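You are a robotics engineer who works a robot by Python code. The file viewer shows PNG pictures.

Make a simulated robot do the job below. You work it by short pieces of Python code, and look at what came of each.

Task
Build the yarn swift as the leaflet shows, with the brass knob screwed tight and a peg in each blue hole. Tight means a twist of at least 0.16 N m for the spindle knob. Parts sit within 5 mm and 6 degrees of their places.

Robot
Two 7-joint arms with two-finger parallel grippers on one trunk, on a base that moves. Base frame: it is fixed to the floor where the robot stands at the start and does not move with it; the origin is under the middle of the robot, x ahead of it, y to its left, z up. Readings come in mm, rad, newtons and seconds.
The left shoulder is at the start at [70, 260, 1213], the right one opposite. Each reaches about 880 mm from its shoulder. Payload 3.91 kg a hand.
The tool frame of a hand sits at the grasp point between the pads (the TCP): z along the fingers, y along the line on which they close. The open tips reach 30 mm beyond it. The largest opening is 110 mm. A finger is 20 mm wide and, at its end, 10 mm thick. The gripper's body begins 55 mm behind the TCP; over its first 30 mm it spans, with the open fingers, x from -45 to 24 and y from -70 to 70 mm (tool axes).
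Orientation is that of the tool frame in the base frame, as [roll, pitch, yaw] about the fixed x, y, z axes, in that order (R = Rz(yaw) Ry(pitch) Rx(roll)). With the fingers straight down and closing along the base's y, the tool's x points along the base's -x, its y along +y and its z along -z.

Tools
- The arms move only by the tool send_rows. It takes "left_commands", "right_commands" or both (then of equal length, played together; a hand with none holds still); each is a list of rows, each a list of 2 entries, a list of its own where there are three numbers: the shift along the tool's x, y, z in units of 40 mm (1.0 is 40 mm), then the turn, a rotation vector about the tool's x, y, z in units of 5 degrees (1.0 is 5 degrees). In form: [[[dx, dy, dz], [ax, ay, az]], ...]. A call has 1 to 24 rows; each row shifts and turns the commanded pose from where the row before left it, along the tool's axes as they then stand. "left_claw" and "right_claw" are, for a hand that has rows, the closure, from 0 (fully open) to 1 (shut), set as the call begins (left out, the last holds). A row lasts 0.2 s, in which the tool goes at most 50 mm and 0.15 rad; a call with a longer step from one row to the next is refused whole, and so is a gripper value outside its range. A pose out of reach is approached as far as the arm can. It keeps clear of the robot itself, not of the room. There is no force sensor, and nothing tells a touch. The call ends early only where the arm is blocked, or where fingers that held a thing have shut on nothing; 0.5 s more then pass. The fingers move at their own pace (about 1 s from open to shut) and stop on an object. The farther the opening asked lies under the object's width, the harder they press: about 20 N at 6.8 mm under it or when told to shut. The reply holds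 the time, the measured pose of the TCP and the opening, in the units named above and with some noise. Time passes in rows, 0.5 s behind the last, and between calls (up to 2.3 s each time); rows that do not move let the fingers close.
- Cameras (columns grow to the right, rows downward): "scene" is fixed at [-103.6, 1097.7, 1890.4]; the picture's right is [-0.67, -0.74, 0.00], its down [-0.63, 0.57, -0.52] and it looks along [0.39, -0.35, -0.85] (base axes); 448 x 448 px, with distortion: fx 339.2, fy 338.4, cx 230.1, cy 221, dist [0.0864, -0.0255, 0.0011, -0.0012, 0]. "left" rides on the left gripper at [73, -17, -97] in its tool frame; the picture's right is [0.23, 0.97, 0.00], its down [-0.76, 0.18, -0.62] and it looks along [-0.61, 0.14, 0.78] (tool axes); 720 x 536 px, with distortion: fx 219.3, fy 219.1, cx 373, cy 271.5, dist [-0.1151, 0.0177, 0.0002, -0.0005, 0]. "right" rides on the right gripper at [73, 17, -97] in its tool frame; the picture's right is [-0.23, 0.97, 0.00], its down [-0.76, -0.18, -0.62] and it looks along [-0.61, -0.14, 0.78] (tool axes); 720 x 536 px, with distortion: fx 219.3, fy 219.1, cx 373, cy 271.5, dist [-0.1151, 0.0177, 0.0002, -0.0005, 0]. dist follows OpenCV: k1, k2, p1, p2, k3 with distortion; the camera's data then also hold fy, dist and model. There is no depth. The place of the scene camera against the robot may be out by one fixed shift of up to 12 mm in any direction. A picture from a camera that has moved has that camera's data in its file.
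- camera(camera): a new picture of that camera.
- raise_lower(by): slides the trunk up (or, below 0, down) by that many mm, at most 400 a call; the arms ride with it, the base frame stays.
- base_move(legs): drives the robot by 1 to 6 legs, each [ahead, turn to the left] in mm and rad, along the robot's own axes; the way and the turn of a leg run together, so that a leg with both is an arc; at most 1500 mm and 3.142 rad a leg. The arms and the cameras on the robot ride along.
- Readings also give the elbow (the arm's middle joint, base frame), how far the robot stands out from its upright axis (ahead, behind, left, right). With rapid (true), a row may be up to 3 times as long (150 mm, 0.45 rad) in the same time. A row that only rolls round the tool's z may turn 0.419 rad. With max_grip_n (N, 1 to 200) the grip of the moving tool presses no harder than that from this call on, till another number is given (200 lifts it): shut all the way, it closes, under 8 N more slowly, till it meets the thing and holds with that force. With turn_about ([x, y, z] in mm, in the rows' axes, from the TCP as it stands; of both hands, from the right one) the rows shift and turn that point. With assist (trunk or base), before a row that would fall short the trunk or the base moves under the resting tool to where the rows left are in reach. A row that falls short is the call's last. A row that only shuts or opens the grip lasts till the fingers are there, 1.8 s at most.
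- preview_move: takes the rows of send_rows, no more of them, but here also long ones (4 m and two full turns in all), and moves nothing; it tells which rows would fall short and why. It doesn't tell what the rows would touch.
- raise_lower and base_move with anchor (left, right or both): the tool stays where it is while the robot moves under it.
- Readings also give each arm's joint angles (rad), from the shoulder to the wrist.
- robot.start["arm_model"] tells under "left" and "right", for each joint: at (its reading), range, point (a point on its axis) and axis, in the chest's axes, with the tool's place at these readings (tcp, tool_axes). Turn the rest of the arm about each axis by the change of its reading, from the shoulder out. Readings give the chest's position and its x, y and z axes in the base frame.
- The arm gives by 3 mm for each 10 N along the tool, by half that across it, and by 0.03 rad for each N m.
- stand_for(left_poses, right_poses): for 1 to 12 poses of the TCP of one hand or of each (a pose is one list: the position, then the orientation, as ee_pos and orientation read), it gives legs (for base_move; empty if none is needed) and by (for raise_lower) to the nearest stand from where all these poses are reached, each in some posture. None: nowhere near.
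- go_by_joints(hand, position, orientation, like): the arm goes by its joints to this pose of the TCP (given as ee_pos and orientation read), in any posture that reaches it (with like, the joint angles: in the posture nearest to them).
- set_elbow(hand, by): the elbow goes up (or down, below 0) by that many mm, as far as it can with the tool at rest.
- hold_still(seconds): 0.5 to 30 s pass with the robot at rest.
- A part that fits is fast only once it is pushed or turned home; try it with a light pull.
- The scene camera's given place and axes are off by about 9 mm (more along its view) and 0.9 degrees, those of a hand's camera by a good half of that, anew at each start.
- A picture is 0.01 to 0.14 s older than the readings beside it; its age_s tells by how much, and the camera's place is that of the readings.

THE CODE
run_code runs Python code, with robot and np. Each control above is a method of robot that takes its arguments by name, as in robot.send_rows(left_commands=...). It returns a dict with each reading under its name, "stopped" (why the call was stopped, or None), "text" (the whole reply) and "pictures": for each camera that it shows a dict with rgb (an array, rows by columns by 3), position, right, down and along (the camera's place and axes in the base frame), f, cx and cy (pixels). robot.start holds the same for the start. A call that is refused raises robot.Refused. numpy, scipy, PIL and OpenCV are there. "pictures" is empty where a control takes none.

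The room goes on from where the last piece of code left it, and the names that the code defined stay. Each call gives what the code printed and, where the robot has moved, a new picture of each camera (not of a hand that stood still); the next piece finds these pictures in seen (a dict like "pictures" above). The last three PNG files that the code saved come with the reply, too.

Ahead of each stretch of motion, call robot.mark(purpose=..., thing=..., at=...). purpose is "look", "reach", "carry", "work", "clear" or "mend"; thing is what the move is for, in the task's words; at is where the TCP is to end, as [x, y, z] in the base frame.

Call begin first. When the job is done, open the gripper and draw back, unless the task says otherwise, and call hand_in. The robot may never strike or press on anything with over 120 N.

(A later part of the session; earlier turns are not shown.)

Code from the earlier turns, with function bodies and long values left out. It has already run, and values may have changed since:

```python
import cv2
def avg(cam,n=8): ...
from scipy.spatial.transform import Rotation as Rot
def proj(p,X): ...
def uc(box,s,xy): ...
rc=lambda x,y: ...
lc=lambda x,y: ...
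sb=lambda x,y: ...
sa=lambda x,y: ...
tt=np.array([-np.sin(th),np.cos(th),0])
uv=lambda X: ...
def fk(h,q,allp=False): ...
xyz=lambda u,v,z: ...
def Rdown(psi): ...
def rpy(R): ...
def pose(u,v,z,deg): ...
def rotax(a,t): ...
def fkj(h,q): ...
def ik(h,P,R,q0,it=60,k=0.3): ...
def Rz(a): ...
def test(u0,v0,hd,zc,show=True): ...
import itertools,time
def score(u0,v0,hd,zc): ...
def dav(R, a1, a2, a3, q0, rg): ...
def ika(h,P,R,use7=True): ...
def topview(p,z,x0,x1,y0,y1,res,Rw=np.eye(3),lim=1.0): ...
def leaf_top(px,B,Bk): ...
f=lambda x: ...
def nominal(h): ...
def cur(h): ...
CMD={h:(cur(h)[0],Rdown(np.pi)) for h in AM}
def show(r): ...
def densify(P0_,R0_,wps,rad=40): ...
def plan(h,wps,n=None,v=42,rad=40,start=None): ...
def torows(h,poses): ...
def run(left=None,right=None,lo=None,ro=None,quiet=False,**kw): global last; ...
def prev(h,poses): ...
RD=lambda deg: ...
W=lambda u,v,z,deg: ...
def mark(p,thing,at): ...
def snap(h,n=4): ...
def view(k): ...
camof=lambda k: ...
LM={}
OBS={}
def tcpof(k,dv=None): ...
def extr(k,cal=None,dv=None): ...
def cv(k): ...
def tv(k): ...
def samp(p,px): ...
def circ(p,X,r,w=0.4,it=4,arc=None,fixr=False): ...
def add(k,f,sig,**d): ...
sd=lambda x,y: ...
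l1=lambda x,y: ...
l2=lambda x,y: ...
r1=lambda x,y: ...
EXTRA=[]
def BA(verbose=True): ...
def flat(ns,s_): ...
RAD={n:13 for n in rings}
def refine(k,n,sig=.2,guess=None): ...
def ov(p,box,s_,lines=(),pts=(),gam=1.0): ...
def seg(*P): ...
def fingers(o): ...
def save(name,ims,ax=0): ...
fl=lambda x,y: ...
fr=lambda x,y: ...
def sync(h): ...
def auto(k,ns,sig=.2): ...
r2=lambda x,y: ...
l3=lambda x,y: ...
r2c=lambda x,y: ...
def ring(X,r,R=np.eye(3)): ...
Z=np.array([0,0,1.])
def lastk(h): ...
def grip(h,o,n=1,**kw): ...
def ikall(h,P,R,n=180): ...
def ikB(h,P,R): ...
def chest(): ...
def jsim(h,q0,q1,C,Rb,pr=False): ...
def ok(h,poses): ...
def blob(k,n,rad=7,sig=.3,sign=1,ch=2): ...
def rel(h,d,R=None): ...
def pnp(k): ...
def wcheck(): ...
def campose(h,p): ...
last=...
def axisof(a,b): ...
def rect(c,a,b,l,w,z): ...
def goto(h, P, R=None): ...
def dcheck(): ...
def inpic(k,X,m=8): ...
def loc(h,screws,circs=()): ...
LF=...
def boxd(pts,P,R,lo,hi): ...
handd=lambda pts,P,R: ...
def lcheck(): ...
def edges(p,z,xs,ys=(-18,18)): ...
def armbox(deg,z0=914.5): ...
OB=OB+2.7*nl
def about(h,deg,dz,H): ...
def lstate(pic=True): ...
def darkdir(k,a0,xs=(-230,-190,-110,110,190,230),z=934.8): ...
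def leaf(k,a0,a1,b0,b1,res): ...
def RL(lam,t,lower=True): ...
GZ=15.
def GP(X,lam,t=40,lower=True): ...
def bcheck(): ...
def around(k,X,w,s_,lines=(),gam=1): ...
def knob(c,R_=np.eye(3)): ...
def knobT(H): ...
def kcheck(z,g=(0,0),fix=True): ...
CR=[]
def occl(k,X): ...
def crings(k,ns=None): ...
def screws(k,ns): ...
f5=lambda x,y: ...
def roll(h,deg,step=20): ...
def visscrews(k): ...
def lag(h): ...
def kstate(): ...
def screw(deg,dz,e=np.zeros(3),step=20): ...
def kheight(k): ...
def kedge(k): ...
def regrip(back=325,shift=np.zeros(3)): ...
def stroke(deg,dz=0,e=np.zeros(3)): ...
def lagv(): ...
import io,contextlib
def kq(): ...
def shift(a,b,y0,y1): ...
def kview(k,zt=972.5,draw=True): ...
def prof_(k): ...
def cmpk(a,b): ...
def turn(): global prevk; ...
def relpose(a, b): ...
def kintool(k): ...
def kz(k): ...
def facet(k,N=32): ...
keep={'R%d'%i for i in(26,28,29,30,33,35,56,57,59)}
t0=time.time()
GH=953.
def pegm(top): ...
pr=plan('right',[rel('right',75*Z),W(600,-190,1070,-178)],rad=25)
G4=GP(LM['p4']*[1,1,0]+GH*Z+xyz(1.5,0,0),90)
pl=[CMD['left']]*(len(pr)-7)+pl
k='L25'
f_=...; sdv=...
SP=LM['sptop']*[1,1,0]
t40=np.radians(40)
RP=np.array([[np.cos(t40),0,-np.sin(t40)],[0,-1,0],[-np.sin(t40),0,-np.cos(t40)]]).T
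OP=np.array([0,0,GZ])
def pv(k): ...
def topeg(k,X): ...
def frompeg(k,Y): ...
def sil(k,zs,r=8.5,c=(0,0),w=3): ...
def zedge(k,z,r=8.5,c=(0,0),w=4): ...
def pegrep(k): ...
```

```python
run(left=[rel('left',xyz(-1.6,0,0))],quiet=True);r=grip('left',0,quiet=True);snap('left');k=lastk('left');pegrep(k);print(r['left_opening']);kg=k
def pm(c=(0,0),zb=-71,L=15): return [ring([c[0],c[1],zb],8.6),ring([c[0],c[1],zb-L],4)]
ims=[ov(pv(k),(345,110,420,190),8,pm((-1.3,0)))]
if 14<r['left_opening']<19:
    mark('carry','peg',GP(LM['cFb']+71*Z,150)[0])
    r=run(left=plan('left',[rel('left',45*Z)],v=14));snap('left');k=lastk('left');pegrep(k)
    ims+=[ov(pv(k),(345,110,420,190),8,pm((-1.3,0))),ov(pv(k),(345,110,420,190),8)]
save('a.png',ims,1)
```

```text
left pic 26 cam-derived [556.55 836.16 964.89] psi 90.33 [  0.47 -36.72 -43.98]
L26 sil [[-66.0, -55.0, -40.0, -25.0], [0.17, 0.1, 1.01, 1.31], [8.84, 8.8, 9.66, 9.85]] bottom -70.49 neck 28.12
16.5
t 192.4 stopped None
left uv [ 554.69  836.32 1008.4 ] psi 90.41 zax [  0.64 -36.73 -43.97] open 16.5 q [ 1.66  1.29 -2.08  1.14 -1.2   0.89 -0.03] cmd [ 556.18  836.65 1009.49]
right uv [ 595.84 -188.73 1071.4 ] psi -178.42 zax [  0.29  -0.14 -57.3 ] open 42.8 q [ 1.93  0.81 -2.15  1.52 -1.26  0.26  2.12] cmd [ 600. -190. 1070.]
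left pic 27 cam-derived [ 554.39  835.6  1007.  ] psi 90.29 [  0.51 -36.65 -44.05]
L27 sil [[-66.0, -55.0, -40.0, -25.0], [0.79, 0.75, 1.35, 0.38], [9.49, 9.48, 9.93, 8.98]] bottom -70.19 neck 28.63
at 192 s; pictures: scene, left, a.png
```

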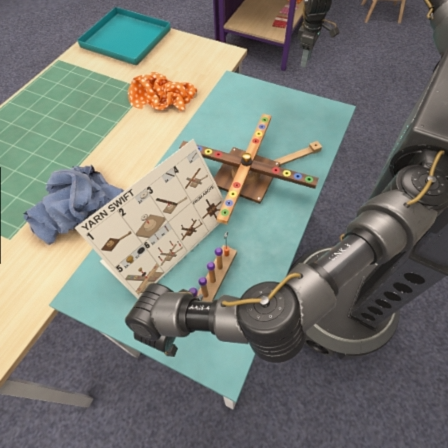

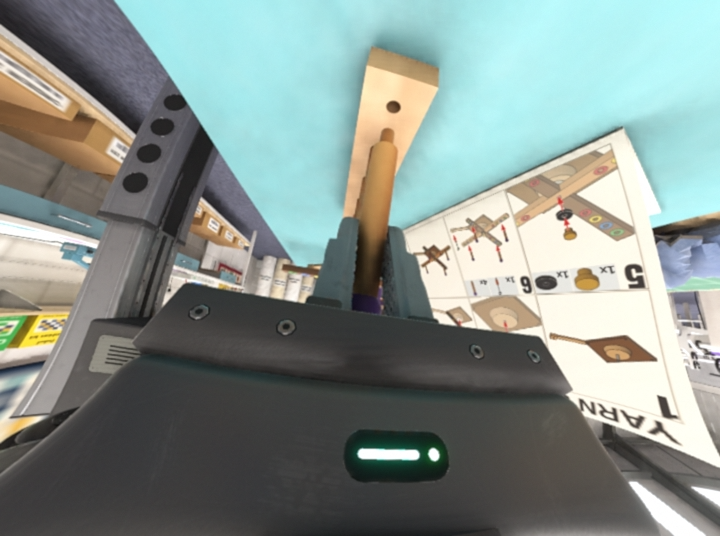

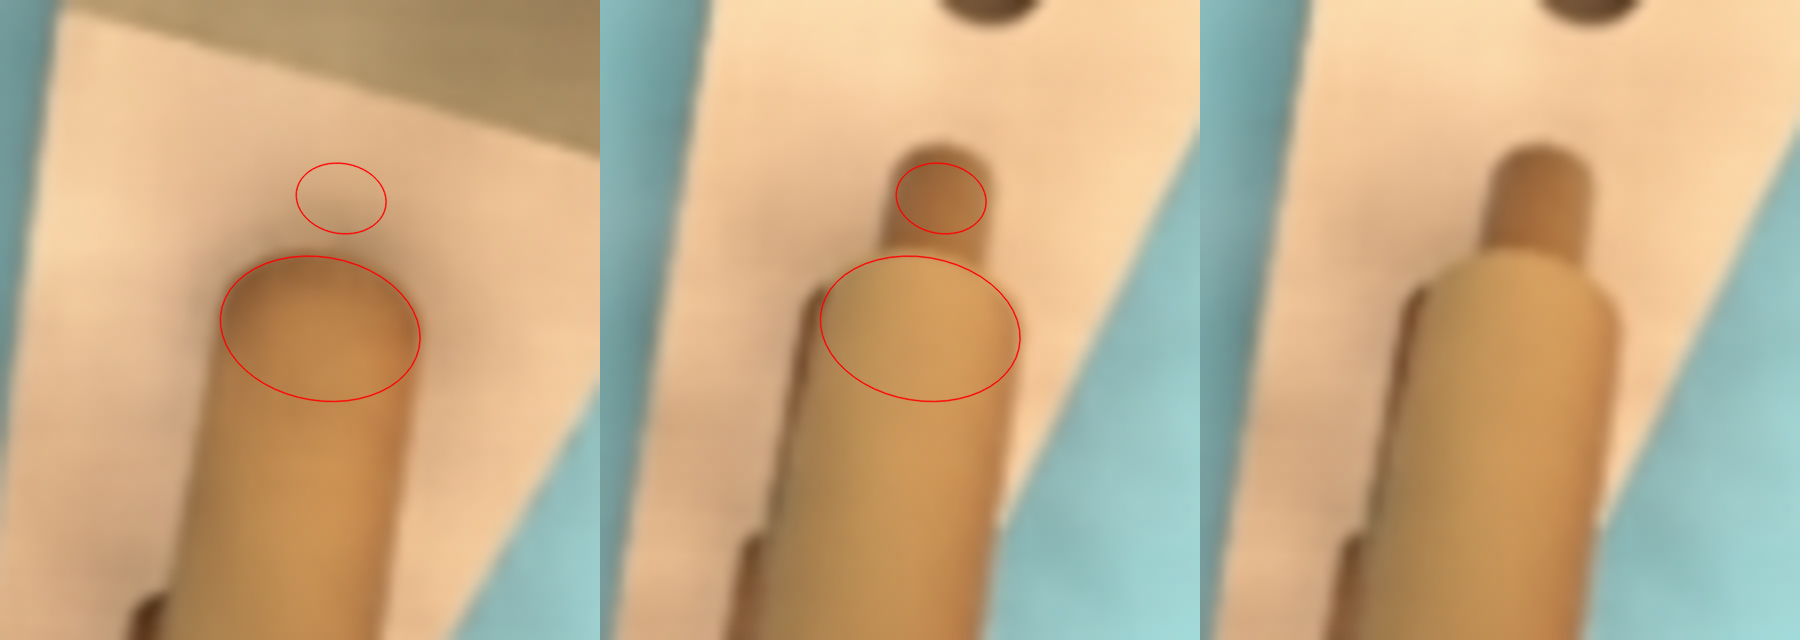

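```python
def corner(k,n,sig=.4):
    g=cv2.cvtColor(view(k)['rgb'].astype(np.uint8),cv2.COLOR_RGB2GRAY);q=proj(cv(k),LM[n]).astype(np.float32).reshape(1,1,2)
    c=cv2.cornerSubPix(view(k)['rgb'][...,0].astype(np.float32),q.copy(),(6,6),(1,1),(3,50,.01)).ravel();OBS[(k,n)]=(c.astype(float),sig);return n,(c-q.ravel()).round(1)
print([corner('L26',n) for n in('rk1','rk2')],[corner('L27',n) for n in('rk1','rk2')]);pnp('L26');pnp('L27')
X,rr,e=circ(cv('L27'),LM['p4']*[1,1,0]+880.05*Z,5);print('rack hole',uv(X),rr,e,topeg('L26',X));RH=X.copy()
def cyl(c,z0,z1,r): return np.array([c*[1,1,0]+[r*np.cos(a),r*np.sin(a),z] for z in np.arange(z0,z1+1,6.) for a in np.arange(8)*np.pi/4])
CROSS=np.array([SP+RD(a)@[x,y,0]+z*Z for a in(4.6,95.4) for x in np.arange(-260,261,10) for y in(-18,0,18) for z in(916,936)])
OBST={'leaf':OB,'back':np.array([LF['TR']+(xyz(805,412,860)-LF['TR'])*t for t in np.linspace(0,1,40)]),'cross':CROSS,'knob':cyl(SP,936,972,16),'guide':cyl(xyz(556,626,0),880,1020,12)}
for i in(1,2,3):OBST['p%d'%i]=cyl(LM['p%d'%i],880,1002,12)
HAND=[([-45,-62,-260],[40,62,-55]),([0,-45,-150],[100,20,-78]),([-13,-32,-55],[13,32,30])]
def clear(pl,held=([-12,-12,-89],[12,12,50])):
    out={}
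    for n,pts in OBST.items():
        a=min(handd(pts,*p) for p in pl);b=min(boxd(pts,p[0]+p[1]@OP,p[1]@RP,*held) for p in pl) if held else 999
        out[n]=(round(a),round(b))
    print(out);return out
def gp(u,v,z,lam): return GP(xyz(u,v,z),lam)
hb=LM['cFb']
wl=[gp(570,827,1035,90),gp(612,800,1060,92),gp(612,560,1062,100),gp(620,420,1062,125),gp(700,335,1062,150),GP(hb+xyz(-10,2,118),155),GP(hb+100*Z,155)]
pl=plan('left',wl,v=38,rad=25);print(len(pl));clear(pl);ok('left',pl)
```

```text
[('rk1', array([-1. ,  3.5], dtype=float32)), ('rk2', array([-0.4,  3.1], dtype=float32))] [('rk1', array([-1.2,  2. ], dtype=float32)), ('rk2', array([-1.1,  2.1], dtype=float32))]
pnp L26 [-0.27  0.69 -1.77  0.23 -0.06 -0.21] res 0.74 tcp [556.56 836.9  963.12]
pnp L27 [-0.01  0.97 -0.84  0.39  0.07  0.09] res 0.66 tcp [ 554.74  836.51 1006.16]
rack hole [556.5  825.94 880.05] 5.322426789111826 0.025042865736922604 [ -1.53   0.45 -71.55]
22
{'leaf': (21, 38), 'back': (22, 87), 'cross': (80, 11), 'knob': (78, 52), 'guide': (27, 32), 'p1': (45, 31), 'p2': (43, 33), 'p3': (21, 22)}
every row is in reach
at 192 s; pictures: scene
```

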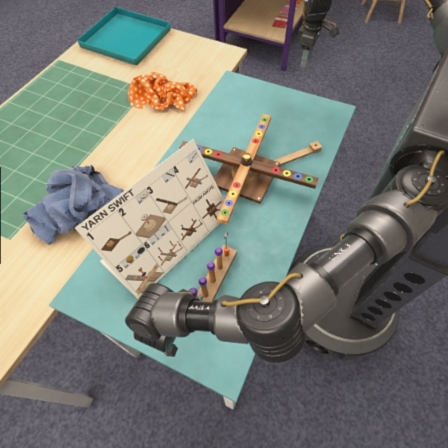

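```python
wl=[gp(570,827,1035,90),gp(612,800,1060,92),gp(612,560,1066,102),gp(612,400,1066,135),gp(690,310,1085,168),GP(hb+xyz(-10,0,122),172),GP(hb+99*Z,172)]
pl=plan('left',wl,v=40,rad=25);print(len(pl));o=clear(pl)
PT_=np.array([-1.7,.2,-87.3])
def aim(n,others,scr=(),pic=True):
    snap('left');k=lastk('left');g=crings(k,others);screws(k,scr);pnp(k);X=frompeg(k,PT_);e=(LM[n]-X)
    P,R=tcpof(k);print(g,'to go',uv(e),'peg frame',topeg(k,LM[n])-PT_,'tilt',uv(R@RP[:,2])[:2]*57.3,'hand-cmd',uv(P-CMD['left'][0]));pegrep(k)
    Y=topeg(k,LM[n]);ims.append(ov(pv(k),(350,95,425,175),7,[ring(Y,13.2),ring(Y,5),ring(PT_,4.3)]));return e
if min(min(v) for n,v in o.items() if n in('leaf','back'))>28 and ok('left',pl):
    r=run(left=pl);ims=[];e=aim('cFb',['cFr','cFy']);save('a.png',ims,1)
```

```text
23
{'leaf': (50, 44), 'back': (49, 100), 'cross': (79, 10), 'knob': (77, 33), 'guide': (30, 32), 'p1': (45, 32), 'p2': (44, 31), 'p3': (21, 21)}
every row is in reach
t 197.5 stopped None
left uv [ 817.51  303.87 1045.5 ] psi -187.64 zax [ 36.75  -4.97 -43.68] open 16.5 q [ 1.61  0.14 -1.86  1.24 -0.95 -0.48  2.57] cmd [ 814.96  303.09 1046.33]
right uv [ 595.84 -188.73 1071.5 ] psi -178.42 zax [  0.29  -0.03 -57.3 ] open 42.8 q [ 1.94  0.81 -2.15  1.52 -1.27  0.26  2.12] cmd [ 600. -190. 1070.]
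left pic 28 cam-derived [ 817.33  302.75 1045.07] psi -187.58 [ 36.67  -4.96 -43.75]
pnp L28 [-1.79 -0.34 -0.81 -0.11  0.47 -0.04] res 0.52 tcp [ 815.55  303.11 1044.26]
['cFy'] to go [-2.58  0.49 -9.66] peg frame [ 2.66 -0.15 -9.65] tilt [-0.19  0.09] hand-cmd [ 0.59  0.02 -2.08]
L28 sil [[-66.0, -55.0, -40.0, -25.0], [1.23, 0.23, 0.08, 0.14], [9.86, 8.64, 8.73, 8.75]] bottom -70.91 neck 28.24
at 198 s; pictures: scene, left, a.png
```

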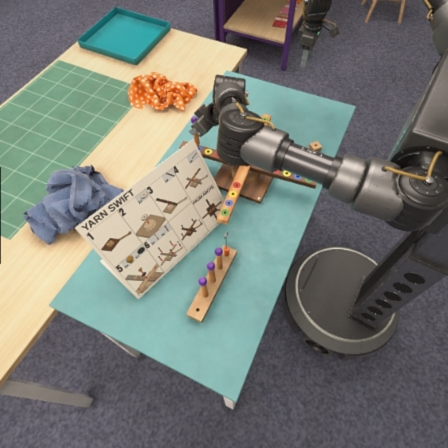

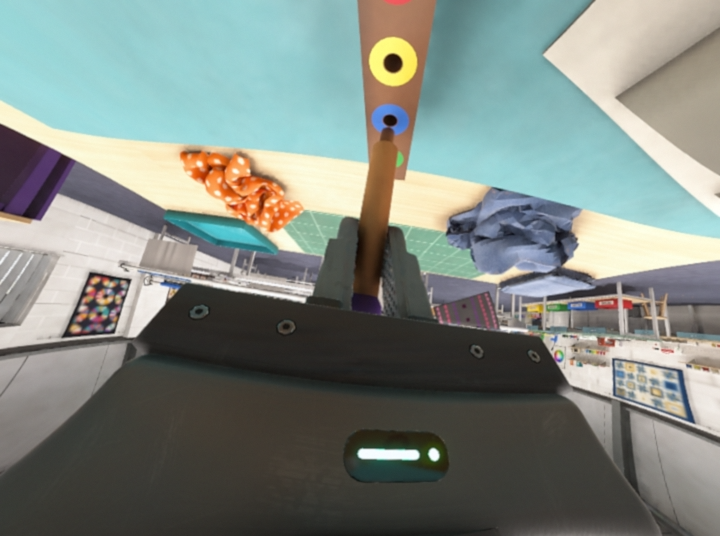

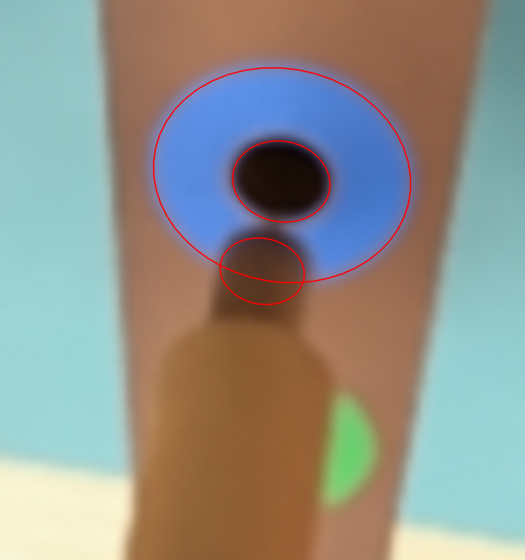

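```python
PT_=np.array([-1.7,.2,-88.2])
def nearring(k,n,span=105):
    p=cv(k);d=p['position']-LM[n];a0=np.degrees(np.arctan2(d[1],d[0]));X,rr,e=circ(p,LM[n],13.3,w=.3,arc=a0+np.linspace(-span,span,50),it=5)
    if e<.25 and abs(rr-13.4)<.8:OBS[(k,n)]=(proj(p,X)[0],.2)
    return round(rr,2),round(e,2)
def aim(n,others,scr=(),new=True):
    if new:snap('left')
    k=lastk('left');g=crings(k,others);screws(k,scr);nearring(k,n);pnp(k);nr=nearring(k,n);X=frompeg(k,PT_);e=(LM[n]-X)
    P,R=tcpof(k);print(g,nr,'to go',uv(e),'peg frame',topeg(k,LM[n])-PT_,'tilt',uv(R@RP[:,2])[:2]*57.3,'hand-cmd',uv(P-CMD['left'][0]),'reading-cmd',uv(cur('left')[0]-CMD['left'][0]));pegrep(k)
    Y=topeg(k,LM[n]);ims.append(ov(pv(k),(355,100,420,170),6,[ring(Y,13.2)]));return e
ims=[];e=aim('cFb',['cFy'],new=False)
run(left=[rel('left',e*[1,1,.4]),rel('left',e+2.5*Z)],quiet=True);e=aim('cFb',['cFy'])
if np.linalg.norm(e[:2])>.7: run(left=[rel('left',e*[1,1,0]-.5*Z)],quiet=True);e=aim('cFb',['cFy'])
save('a.png',ims,1)
```

```text
pnp L28 [-1.79 -0.34 -0.81 -0.11  0.47 -0.04] res 0.52 tcp [ 815.55  303.11 1044.26]
['cFy'] (np.float64(14.53), 0.23) to go [-2.58  0.49 -8.76] peg frame [ 2.66 -0.15 -8.75] tilt [-0.19  0.09] hand-cmd [ 0.59  0.03 -2.08] reading-cmd [ 2.55  0.78 -0.83]
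L28 sil [[-66.0, -55.0, -40.0, -25.0], [1.23, 0.23, 0.08, 0.14], [9.86, 8.64, 8.73, 8.75]] bottom -70.91 neck 28.24
left pic 29 cam-derived [ 815.78  304.43 1039.92] psi -187.66 [ 36.61  -4.98 -43.79]
pnp L29 [-2.4  -0.79 -2.45 -0.31  0.6  -0.07] res 0.39 tcp [ 813.27  304.62 1037.48]
['cFy'] (np.float64(13.75), 0.11) to go [-0.16 -1.04 -1.96] peg frame [ 0.02  1.05 -1.96] tilt [-0.11  0.07] hand-cmd [ 0.89  1.04 -2.6 ] reading-cmd [ 2.43  1.62 -0.47]
L29 sil [[-66.0, -55.0, -40.0, -25.0], [-0.07, 1.2, 0.1, 0.14], [8.33, 9.72, 8.73, 8.76]] bottom -71.55 neck 28.29
left pic 30 cam-derived [ 813.39  303.36 1039.63] psi -187.63 [ 36.61  -5.   -43.79]
pnp L30 [-0.71 -0.57 -2.12 -0.34  0.5  -0.14] res 0.88 tcp [ 812.52  303.1  1037.51]
['cFy'] (np.float64(13.69), 0.1) to go [ 0.57  0.55 -2.  ] peg frame [-0.49 -0.62 -2.  ] tilt [-0.12  0.1 ] hand-cmd [ 0.31  0.56 -2.06] reading-cmd [ 2.37 -0.49 -0.77]
L30 sil [[-66.0, -55.0, -40.0, -25.0], [0.22, 0.67, 0.09, 0.14], [8.66, 9.26, 8.73, 8.75]] bottom -71.33 neck 28.29
at 199 s; pictures: scene, left, a.png
```

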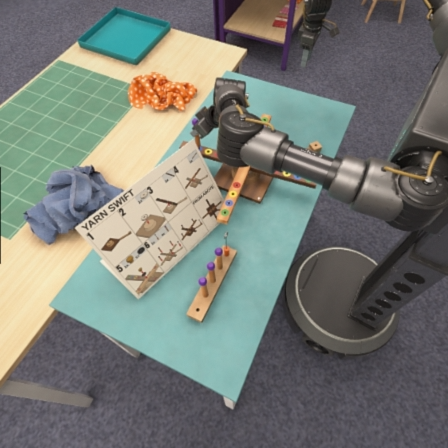

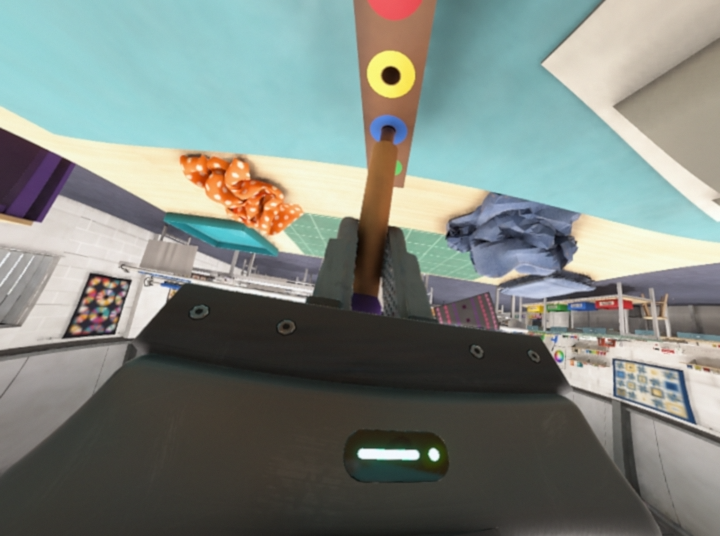

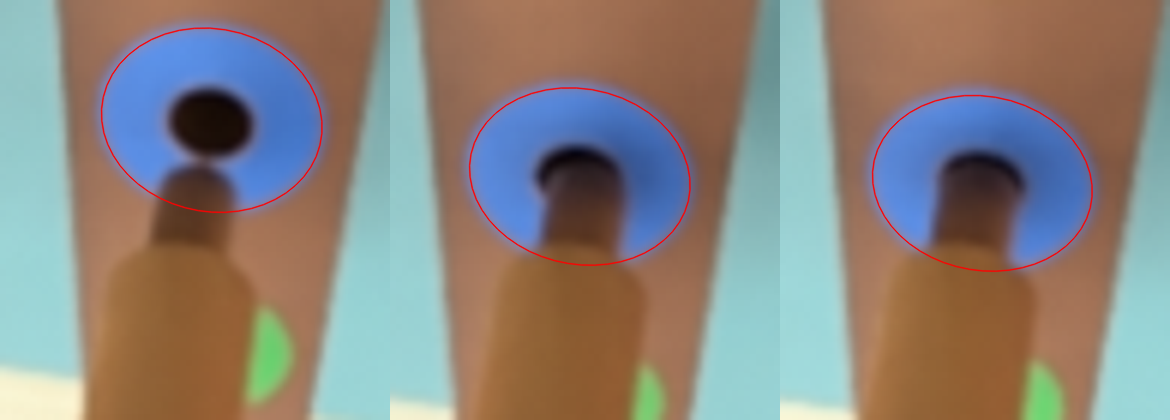

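```python
ims=[];mark('work','peg',GP(LM['cFb']+71*Z,172)[0]);h_=e*[1,1,0]*.5
run(left=[rel('left',h_-z*Z) for z in(2,4.5,7)],quiet=True);e=aim('cFb',['cFy'])
save('a.png',ims,1)
```

```text
left pic 31 cam-derived [ 813.67  302.89 1031.65] psi -187.8 [ 36.73  -5.01 -43.7 ]
pnp L31 [-0.82  0.14 -0.88  0.03  0.4   0.06] res 0.36 tcp [ 812.96  303.34 1030.78]
['cFy'] (np.float64(13.69), 0.09) to go [-0.16  0.17  4.7 ] peg frame [ 0.16 -0.15  4.7 ] tilt [-0.28  0.02] hand-cmd [ 0.46  0.53 -1.8 ] reading-cmd [ 2.84  1.31 -1.27]
L31 sil [[-66.0, -55.0, -40.0, -25.0], [-0.1, 1.22, 0.08, 0.13], [8.29, 9.86, 8.71, 8.76]] bottom -70.53 neck 28.29
at 200 s; pictures: scene, left, a.png
```

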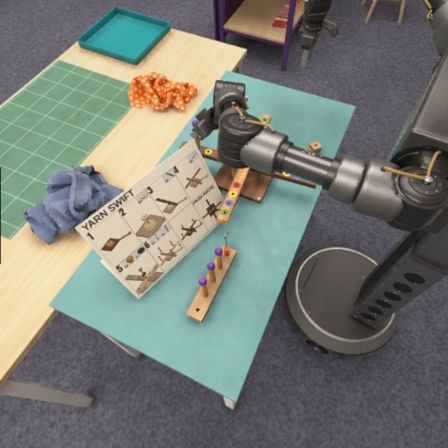

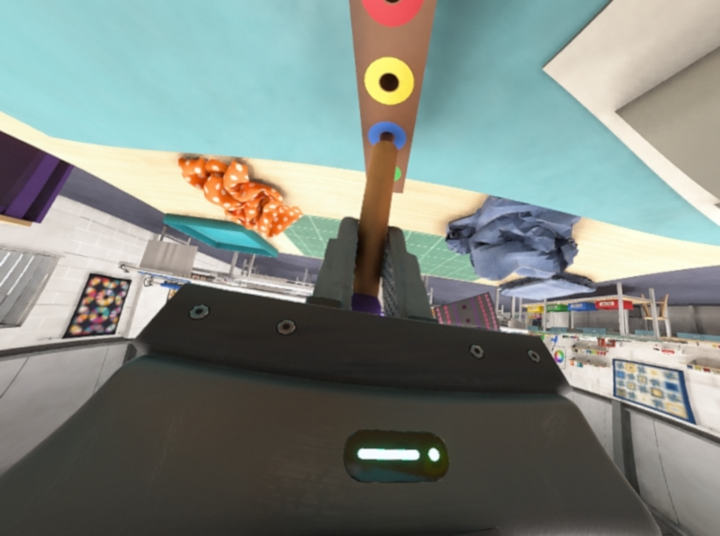

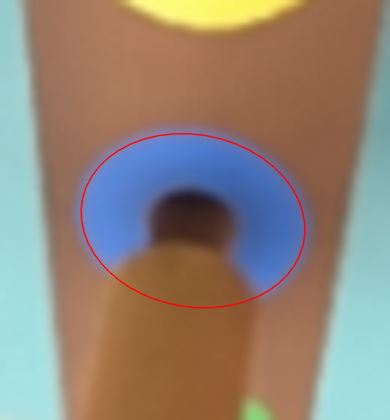

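```python
ims=[]
run(left=[rel('left',-z*Z) for z in(3,7,10,12,13.5,14.5)],quiet=True);e=aim('cFb',['cFy']);k=lastk('left');print(last['left_opening'])
for n in('cFy','cFr'):
    if inpic(k,LM[n],30):print(n,uv(circ(cv(k),LM[n],13.4)[0]-LM[n]))
pa=avg('right',3);save('a.png',ims+[ov(view('R65'),(540,150,720,320),3),ov(pa,(540,150,720,320),3)],1)
def rightdiff(pa,ns=('cFg','cFb','cRg','cRb')):
    p0=cv('R65');p1=dict(p0);p1['rgb']=pa['rgb']
    for n in ns:
        a=circ(p0,LM[n],13.4,it=6)[0];b=circ(p1,a,13.4,it=6)[0];print(n,'apparent shift',uv(b-a),end='; ')
    print()
rightdiff(pa)
```

```text
left pic 32 cam-derived [ 814.38  302.88 1016.7 ] psi -187.73 [ 36.56  -4.98 -43.84]
pnp L32 [ 0.02  0.06  0.03  0.02 -0.   -0.01] res 0.02 tcp [ 814.42  302.93 1016.72]
['cFy'] (np.float64(10.59), 0.1) to go [-1.27  0.58 18.79] peg frame [ 1.31 -0.4  18.79] tilt [-0.09  0.02] hand-cmd [ 1.92  0.12 -1.35] reading-cmd [ 3.07  1.1  -0.27]
L32 sil [[-66.0, -55.0, -40.0, -25.0], [0.17, 0.07, 0.33, 0.13], [8.69, 8.59, 8.85, 8.76]] bottom -71.04 neck 28.35
16.5
cFy [ 0. -0.  0.]
cFg apparent shift [-3.72 -0.56  0.  ]; cFb apparent shift [-3.33 -4.22  0.  ]; cRg apparent shift [0.24 0.39 0.  ]; cRb apparent shift [0.31 0.44 0.  ];
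at 201 s; pictures: scene, left, a.png
```

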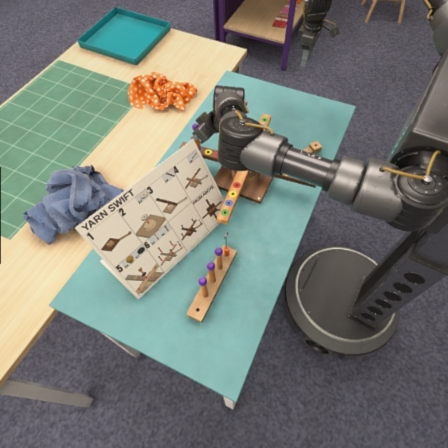

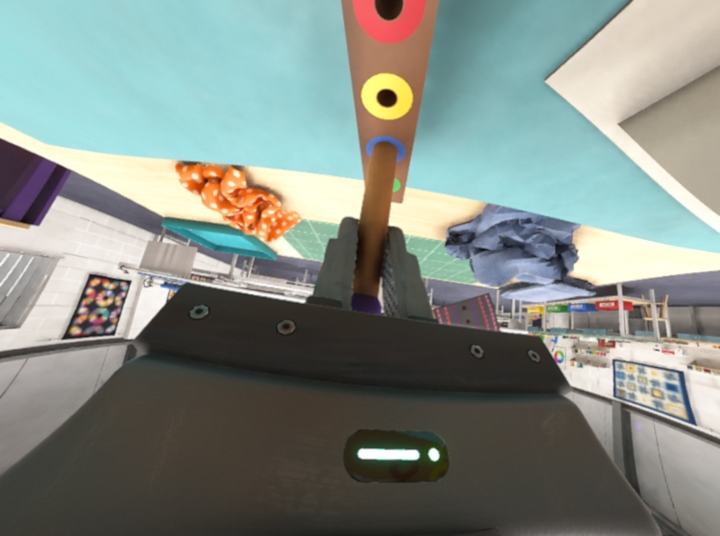

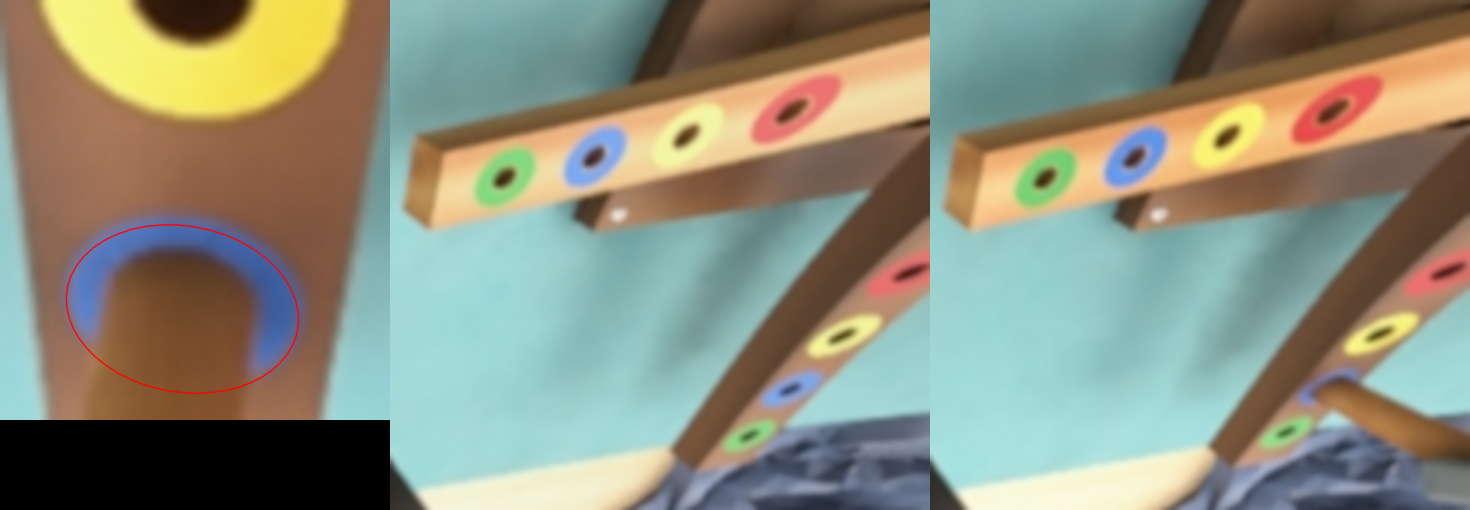

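```python
def seat(n,new=True):
    if new:snap('left',3)
    k=lastk('left');p=pv(k);X,rr,e=circ(p,[PT_[0],PT_[1],ZS-1],13.5,w=.22,arc=7+np.linspace(-95,95,50),it=6,fixr=True)
    o=p['position'];d=X-o;Y=o+d*(PT_[0]-o[0])/d[0];P=campose('left',view(k))[0]
    print('gap %.1f'%(ZS-Y[2]),'side %.1f'%(Y[1]-PT_[1]),'fit',round(e,2),'arm at %.1f'%(frompeg(k,Y)[2]-LM[n][2]),'hand-cmd',uv(P-CMD['left'][0]),uv(cur('left')[0]-CMD['left'][0]),'neck %.2f'%zedge(k,28))
    ims.append(ov(p,(355,110,420,175),5));return ZS-Y[2]
ZS=-71.6;ims=[];seat('cFb',False)
run(left=[rel('left',-z*Z) for z in(2,4)],quiet=True);seat('cFb');rightdiff(avg('right',2),('cFg','cRg'))
run(left=[rel('left',z*Z) for z in(3,6,9)],quiet=True);seat('cFb');rightdiff(avg('right',2),('cFg','cRg'))
save('a.png',ims,1)
```

```text
gap 0.1 side -0.7 fit 0.06 arm at -2.3 hand-cmd [ 1.88  0.07 -1.38] [ 3.07  1.1  -0.27] neck 28.35
left pic 33 cam-derived [ 815.27  303.06 1014.21] psi -187.59 [ 36.64  -5.07 -43.76]
gap 0.0 side -0.7 fit 0.09 arm at -4.7 hand-cmd [2.77 0.25 0.14] [3.27 0.26 0.03] neck 28.35
cFg apparent shift [ 2.19 -6.44  0.  ]; cRg apparent shift [0.3 0.7 0. ]; 
left pic 34 cam-derived [ 814.64  303.56 1023.2 ] psi -187.81 [ 36.63  -4.99 -43.78]
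gap 2.0 side -0.7 fit 0.05 arm at 2.3 hand-cmd [2.14 0.76 0.12] [ 3.65 -0.65 -1.37] neck 28.33
cFg apparent shift [-0.08  1.01  0.  ]; cRg apparent shift [0.13 0.26 0.  ];
at 203 s; pictures: scene, left, a.png
```

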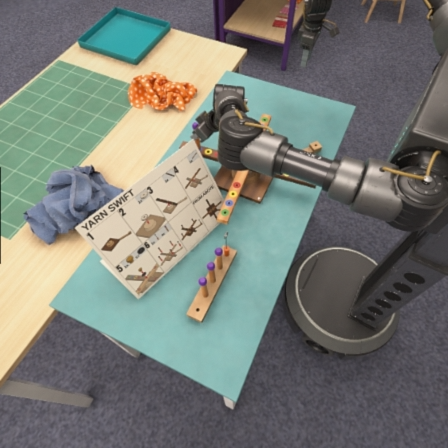

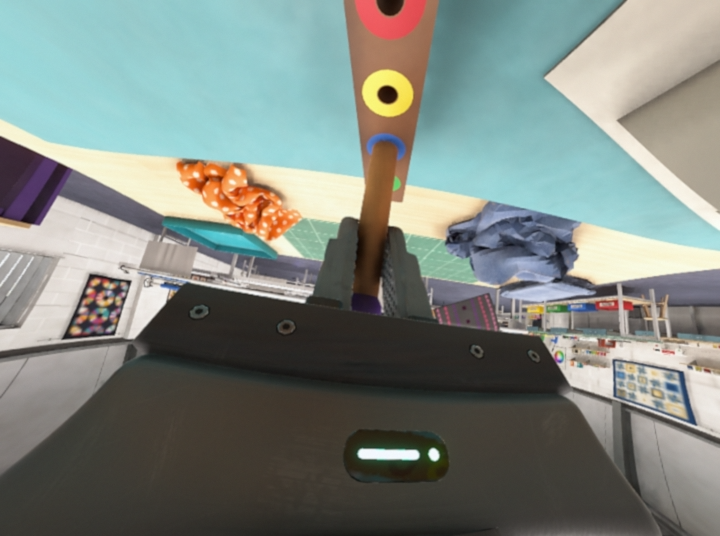

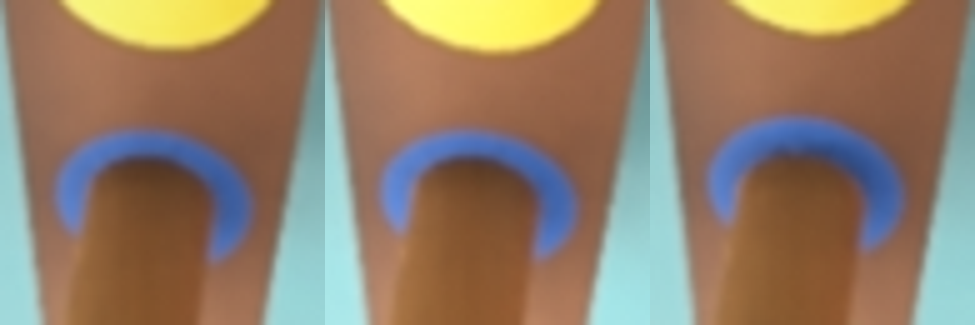

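```python
ims=[]
run(left=[rel('left',-z*Z+xyz(-.8,0,0)) for z in(3,7,10,12)],quiet=True);seat('cFb')
run(left=[rel('left',z*Z) for z in(4,8,12)],quiet=True);g=seat('cFb')
save('a.png',ims,1)
```

```text
left pic 35 cam-derived [ 814.71  304.29 1010.25] psi -187.54 [ 36.81  -5.   -43.63]
gap -0.6 side -0.1 fit 0.09 arm at -8.0 hand-cmd [ 3.    1.48 -0.82] [ 3.46  1.92 -0.77] neck 28.32
left pic 36 cam-derived [ 813.43  303.69 1022.37] psi -187.69 [ 36.85  -4.95 -43.6 ]
gap 0.2 side -0.2 fit 0.04 arm at 3.3 hand-cmd [ 1.73  0.88 -0.7 ] [ 1.91 -0.25 -0.77] neck 28.32
at 206 s; pictures: scene, a.png
```

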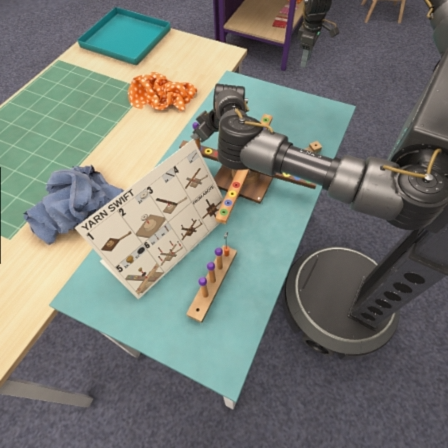

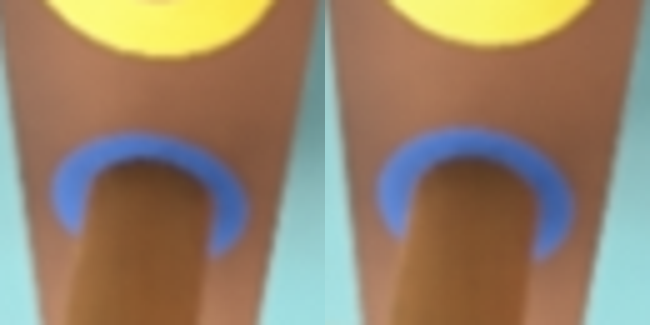

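```python
rightdiff(avg('right',2),('cFg','cRg'))
ims=[];run(left=[rel('left',xyz(.4,.2,-2.2))],quiet=True);seat('cFb')
OBST['far']=cyl(LM['cFb'],936,1058,12)
mark('clear','peg',xyz(700,320,1120))
grip('left',42,quiet=True);snap('left',3);print(last['left_opening']);pegrep(lastk('left'))
def back(d,up=0): return rel('left',-d*CMD['left'][1][:,2]+up*Z)
def pre(G,d,up=0): return (G[0]-d*G[1][:,2]+up*Z,G[1])
G3=GP(xyz(556.4,776.2,GH),90)
wl=[back(65,20),gp(660,330,1105,160),gp(600,480,1100,115),gp(565,740,1075,92),pre(G3,100,25),pre(G3,60),G3]
pl=plan('left',wl,v=44,rad=22);print(len(pl));OBST.pop('p3');o=clear(pl[3:],None)
okk=ok('left',pl)
r=run(left=plan('left',wl[:2],v=40,rad=22));snap('left',6);k=lastk('left')
save('a.png',ims+[ov(pv('L38'),(330,100,420,320),3)],1)
```

```text
cFg apparent shift [2.05 3.21 0.  ]; cRg apparent shift [-4.32  0.28  0.  ]; 
left pic 37 cam-derived [ 811.84  302.28 1020.5 ] psi -187.84 [ 36.82  -4.99 -43.62]
gap 0.0 side -0.1 fit 0.03 arm at 1.6 hand-cmd [-0.26 -0.73 -0.37] [ 1.6   0.81 -0.67] neck 28.28
left pic 38 cam-derived [ 813.21  301.84 1020.41] psi -188.09 [ 36.49  -4.69 -43.93]
41.7
L38 sil [[-66.0, -55.0, -40.0, -25.0], [0.51, 0.57, 1.04, 0.5], [8.74, 8.28, 8.97, 8.6]] bottom -71.33 neck 27.44
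23
{'leaf': (73, 999), 'back': (76, 999), 'cross': (136, 999), 'knob': (111, 999), 'guide': (47, 999), 'p1': (61, 999), 'p2': (19, 999), 'far': (79, 999)}
every row is in reach
t 209.6 stopped None
left uv [ 649.48  334.2  1112.3 ] psi -199.73 zax [ 35.   -12.15 -43.71] open 41.7 q [ 1.79  0.34 -1.8   2.06 -1.26 -0.59  3.01] cmd [ 650.94  333.3  1116.49]
right uv [ 595.64 -188.97 1071.4 ] psi -178.42 zax [  0.29  -0.03 -57.3 ] open 42.8 q [ 1.93  0.81 -2.15  1.52 -1.26  0.26  2.12] cmd [ 600. -190. 1070.]
left pic 39 cam-derived [ 650.42  334.94 1112.6 ] psi -199.89 [ 34.88 -12.13 -43.81]
at 210 s; pictures: scene, left, a.png
```

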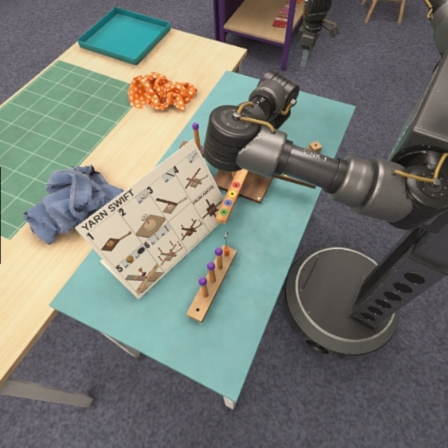

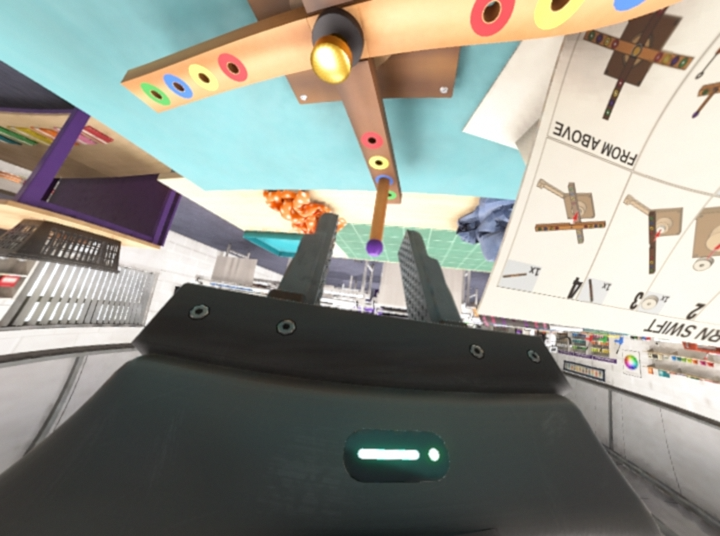

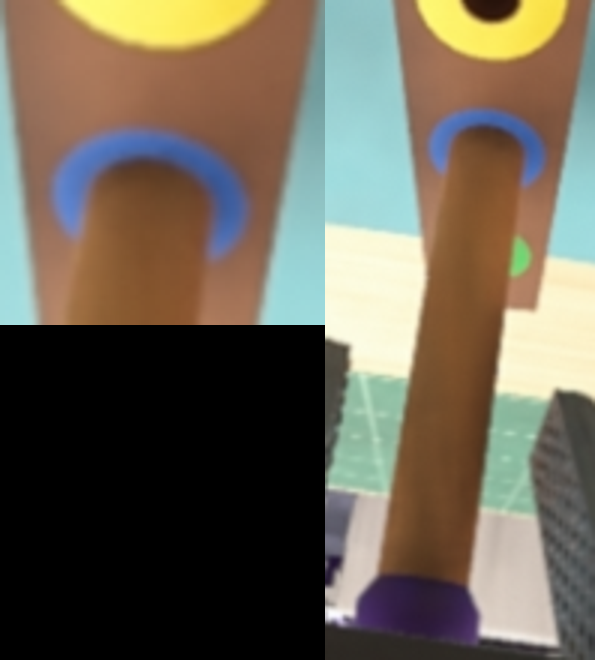

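```python
k='L39';screws(k,['s3','s4']);pnp(k)
for n in CR:
    if inpic(k,LM[n],15):X,rr,e=circ(cv(k),LM[n],13.3,it=8);print(n,uv(X-LM[n]),round(rr,1),round(e,2))
save('a.png',[ov(cv(k),(290,0,390,100),7,[ring(SP+941.8*Z,20),ring(SP+969*Z,14.8)]),ov(cv(k),(340,160,420,260),7,pegm(LM['cFb']+121*Z))],1)
mark('reach','peg',G3[0])
pl=plan('left',wl[2:],v=44,rad=22)
if ok('left',pl):
    r=run(left=pl);snap('left');k=lastk('left');print([corner(k,n) for n in('rk1','rk2') if inpic(k,LM[n])]);pnp(k);pegrep(k)
```

```text
pnp L39 [-1.07 -0.48 -0.33 -0.28  1.21 -0.72] res 0.72 tcp [ 649.25  334.9  1112.26]
cFr [ 0.23 -0.49  0.  ] 13.6 0.13
cFy [ 0.03 -0.62  0.  ] 13.8 0.14
cFb [ 0.84 -0.08  0.  ] 9.1 0.25
cFg [-0.14  0.08  0.  ] 13.4 0.76
cRr [-2.08 -0.38  0.  ] 13.1 0.08
cRy [3.79 0.15 0.  ] 11.1 1.33
cRb [-3.52 -0.6   0.  ] 13.2 0.1
cRg [ 1.18 -2.28  0.  ] 10.1 0.95
every row is in reach
t 214.6 stopped None
left uv [554.81 787.27 965.3 ] psi 90.36 zax [  0.49 -36.91 -43.82] open 41.7 q [ 1.51  1.31 -2.01  1.33 -0.94  0.79  0.21] cmd [556.4  785.84 964.49]
right uv [ 595.71 -188.78 1071.4 ] psi -178.42 zax [  0.29  -0.03 -57.3 ] open 42.8 q [ 1.93  0.81 -2.15  1.52 -1.26  0.26  2.12] cmd [ 600. -190. 1070.]
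left pic 40 cam-derived [556.6  786.2  964.01] psi 90.15 [  0.4  -36.91 -43.83]
[('rk2', array([-0.6,  4. ], dtype=float32))]
pnp L40 [-0.76  0.78 -0.56  0.1   0.26  0.21] res 0.3 tcp [556.19 787.22 963.44]
L40 sil [[-66.0, -55.0, -40.0, -25.0], [0.53, 0.47, 1.29, 1.41], [8.77, 8.77, 9.69, 9.78]] bottom -70.98 neck 28.55
at 215 s; pictures: scene, left, a.png
```

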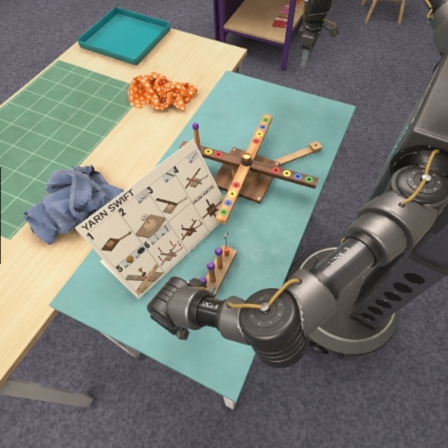

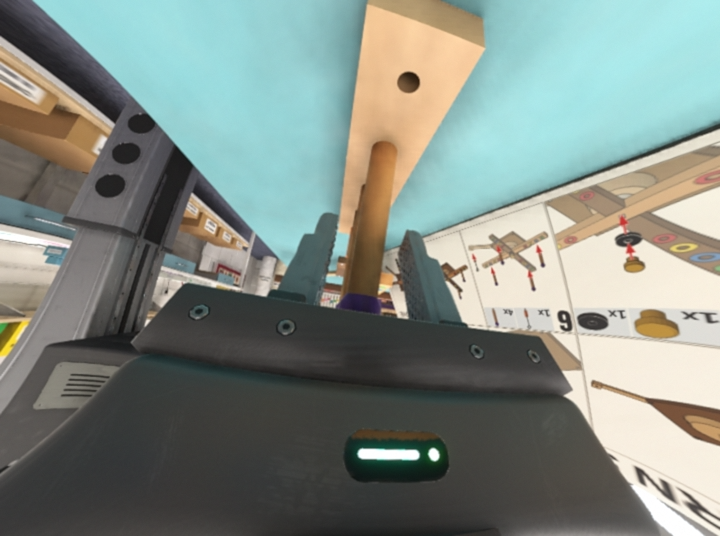

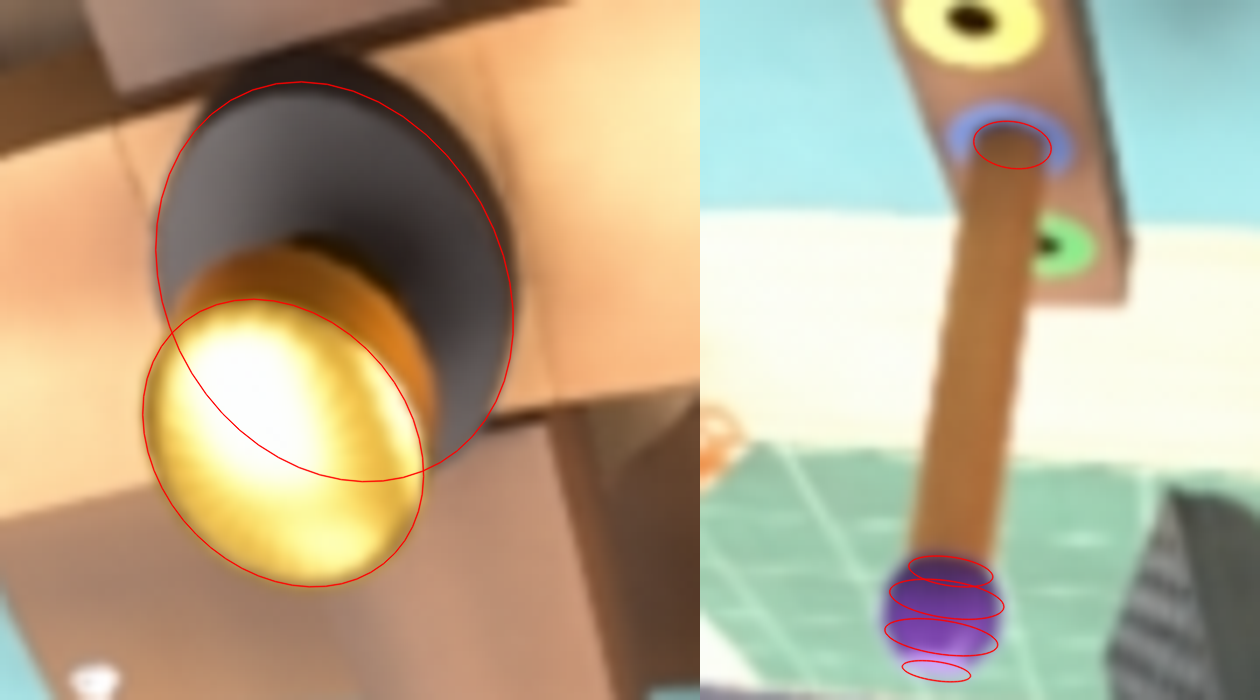

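```python
def turnarm(letters,deg):
    for n in CR:
        if n[1] in letters:LM[n]=SP+Rz(np.radians(deg))@(LM[n]-SP)
turnarm('LR',-1.07);LM['rh4']=RH;RAD['rh4']=5.3
def gripped(i):
    global PT_,ZS
    r=grip('left',0,quiet=True);snap('left');k=lastk('left');n='rh%d'%(i+1);auto(k,[n]);pnp(k);pegrep(k)
    LM['rh%d'%i]=LM[n]-50*tt;RAD['rh%d'%i]=5.3;Y=topeg(k,LM['rh%d'%i]);print('open',r['left_opening'],'rack hole in peg frame',Y)
    zn=zedge(k,28)-28.25;x=-1.7-(zedge(k,-71)+70.5-zn)*1.03;ZS=-71.6+zn;PT_=np.array([x,.1,-88.2+zn]);print('tip',PT_)
    return 14<r['left_opening']<19 and abs(x-Y[0])<1.6
hb=LM['cRb']
wl=[rel('left',45*Z),gp(570,776,1035,90),gp(610,750,1060,92),gp(606,520,1066,95),gp(580,290,1072,100),GP(hb+xyz(-3,14,122),100),GP(hb+98*Z,100)]
pl=plan('left',wl,v=41,rad=20);print(len(pl));o=clear(pl)
if ok('left',pl) and gripped(3):
    mark('carry','peg',GP(hb+71*Z,100)[0])
    r=run(left=pl);ims=[];e=aim('cRb',['cRy']);save('a.png',ims,1)
```

```text
22
{'leaf': (79, 58), 'back': (113, 152), 'cross': (78, 9), 'knob': (78, 26), 'guide': (27, 29), 'p1': (43, 29), 'p2': (19, 23), 'far': (150, 207)}
every row is in reach
left pic 41 cam-derived [555.61 785.76 964.52] psi 90.38 [  0.51 -36.92 -43.82]
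['L41:rh4 r5.5 e0.02']
pnp L41 [-0.34  1.53 -0.81  0.28  0.08 -0.01] res 0.21 tcp [555.88 787.3  963.71]
L41 sil [[-66.0, -55.0, -40.0, -25.0], [0.11, 0.0, 0.94, 1.15], [8.77, 8.76, 9.72, 9.81]] bottom -70.78 neck 28.32
open 16.9 rack hole in peg frame [ -1.58  -0.2  -72.19]
tip [ -1.34   0.1  -88.13]
t 221.0 stopped None
left uv [ 650.1   106.37 1042.  ] psi 100.15 zax [  6.54 -36.02 -44.08] open 16.9 q [ 1.49  0.04 -1.69  1.34 -0.73 -0.04  1.54] cmd [ 648.46  107.96 1045.6 ]
right uv [ 595.74 -189.23 1071.3 ] psi -178.42 zax [  0.29  -0.03 -57.3 ] open 42.8 q [ 1.93  0.81 -2.15  1.51 -1.26  0.25  2.12] cmd [ 600. -190. 1070.]
left pic 42 cam-derived [ 650.92  107.46 1042.03] psi 100.25 [  6.55 -36.06 -44.05]
pnp L42 [-1.25  0.79 -0.99  0.31  0.44 -0.1 ] res 0.3 tcp [ 650.06  108.67 1041.04]
['cRy'] (np.float64(13.25), 0.03) to go [-1.73  0.15 -5.26] peg frame [ 0.44  1.68 -5.26] tilt [ 0.03 -0.27] hand-cmd [ 1.61  0.71 -4.56] reading-cmd [ 1.65 -1.59 -3.6 ]
L42 sil [[-66.0, -55.0, -40.0, -25.0], [0.06, 0.03, 0.08, 0.11], [8.76, 8.74, 8.74, 8.78]] bottom -70.90 neck 29.74
at 221 s; pictures: scene, left, a.png
```

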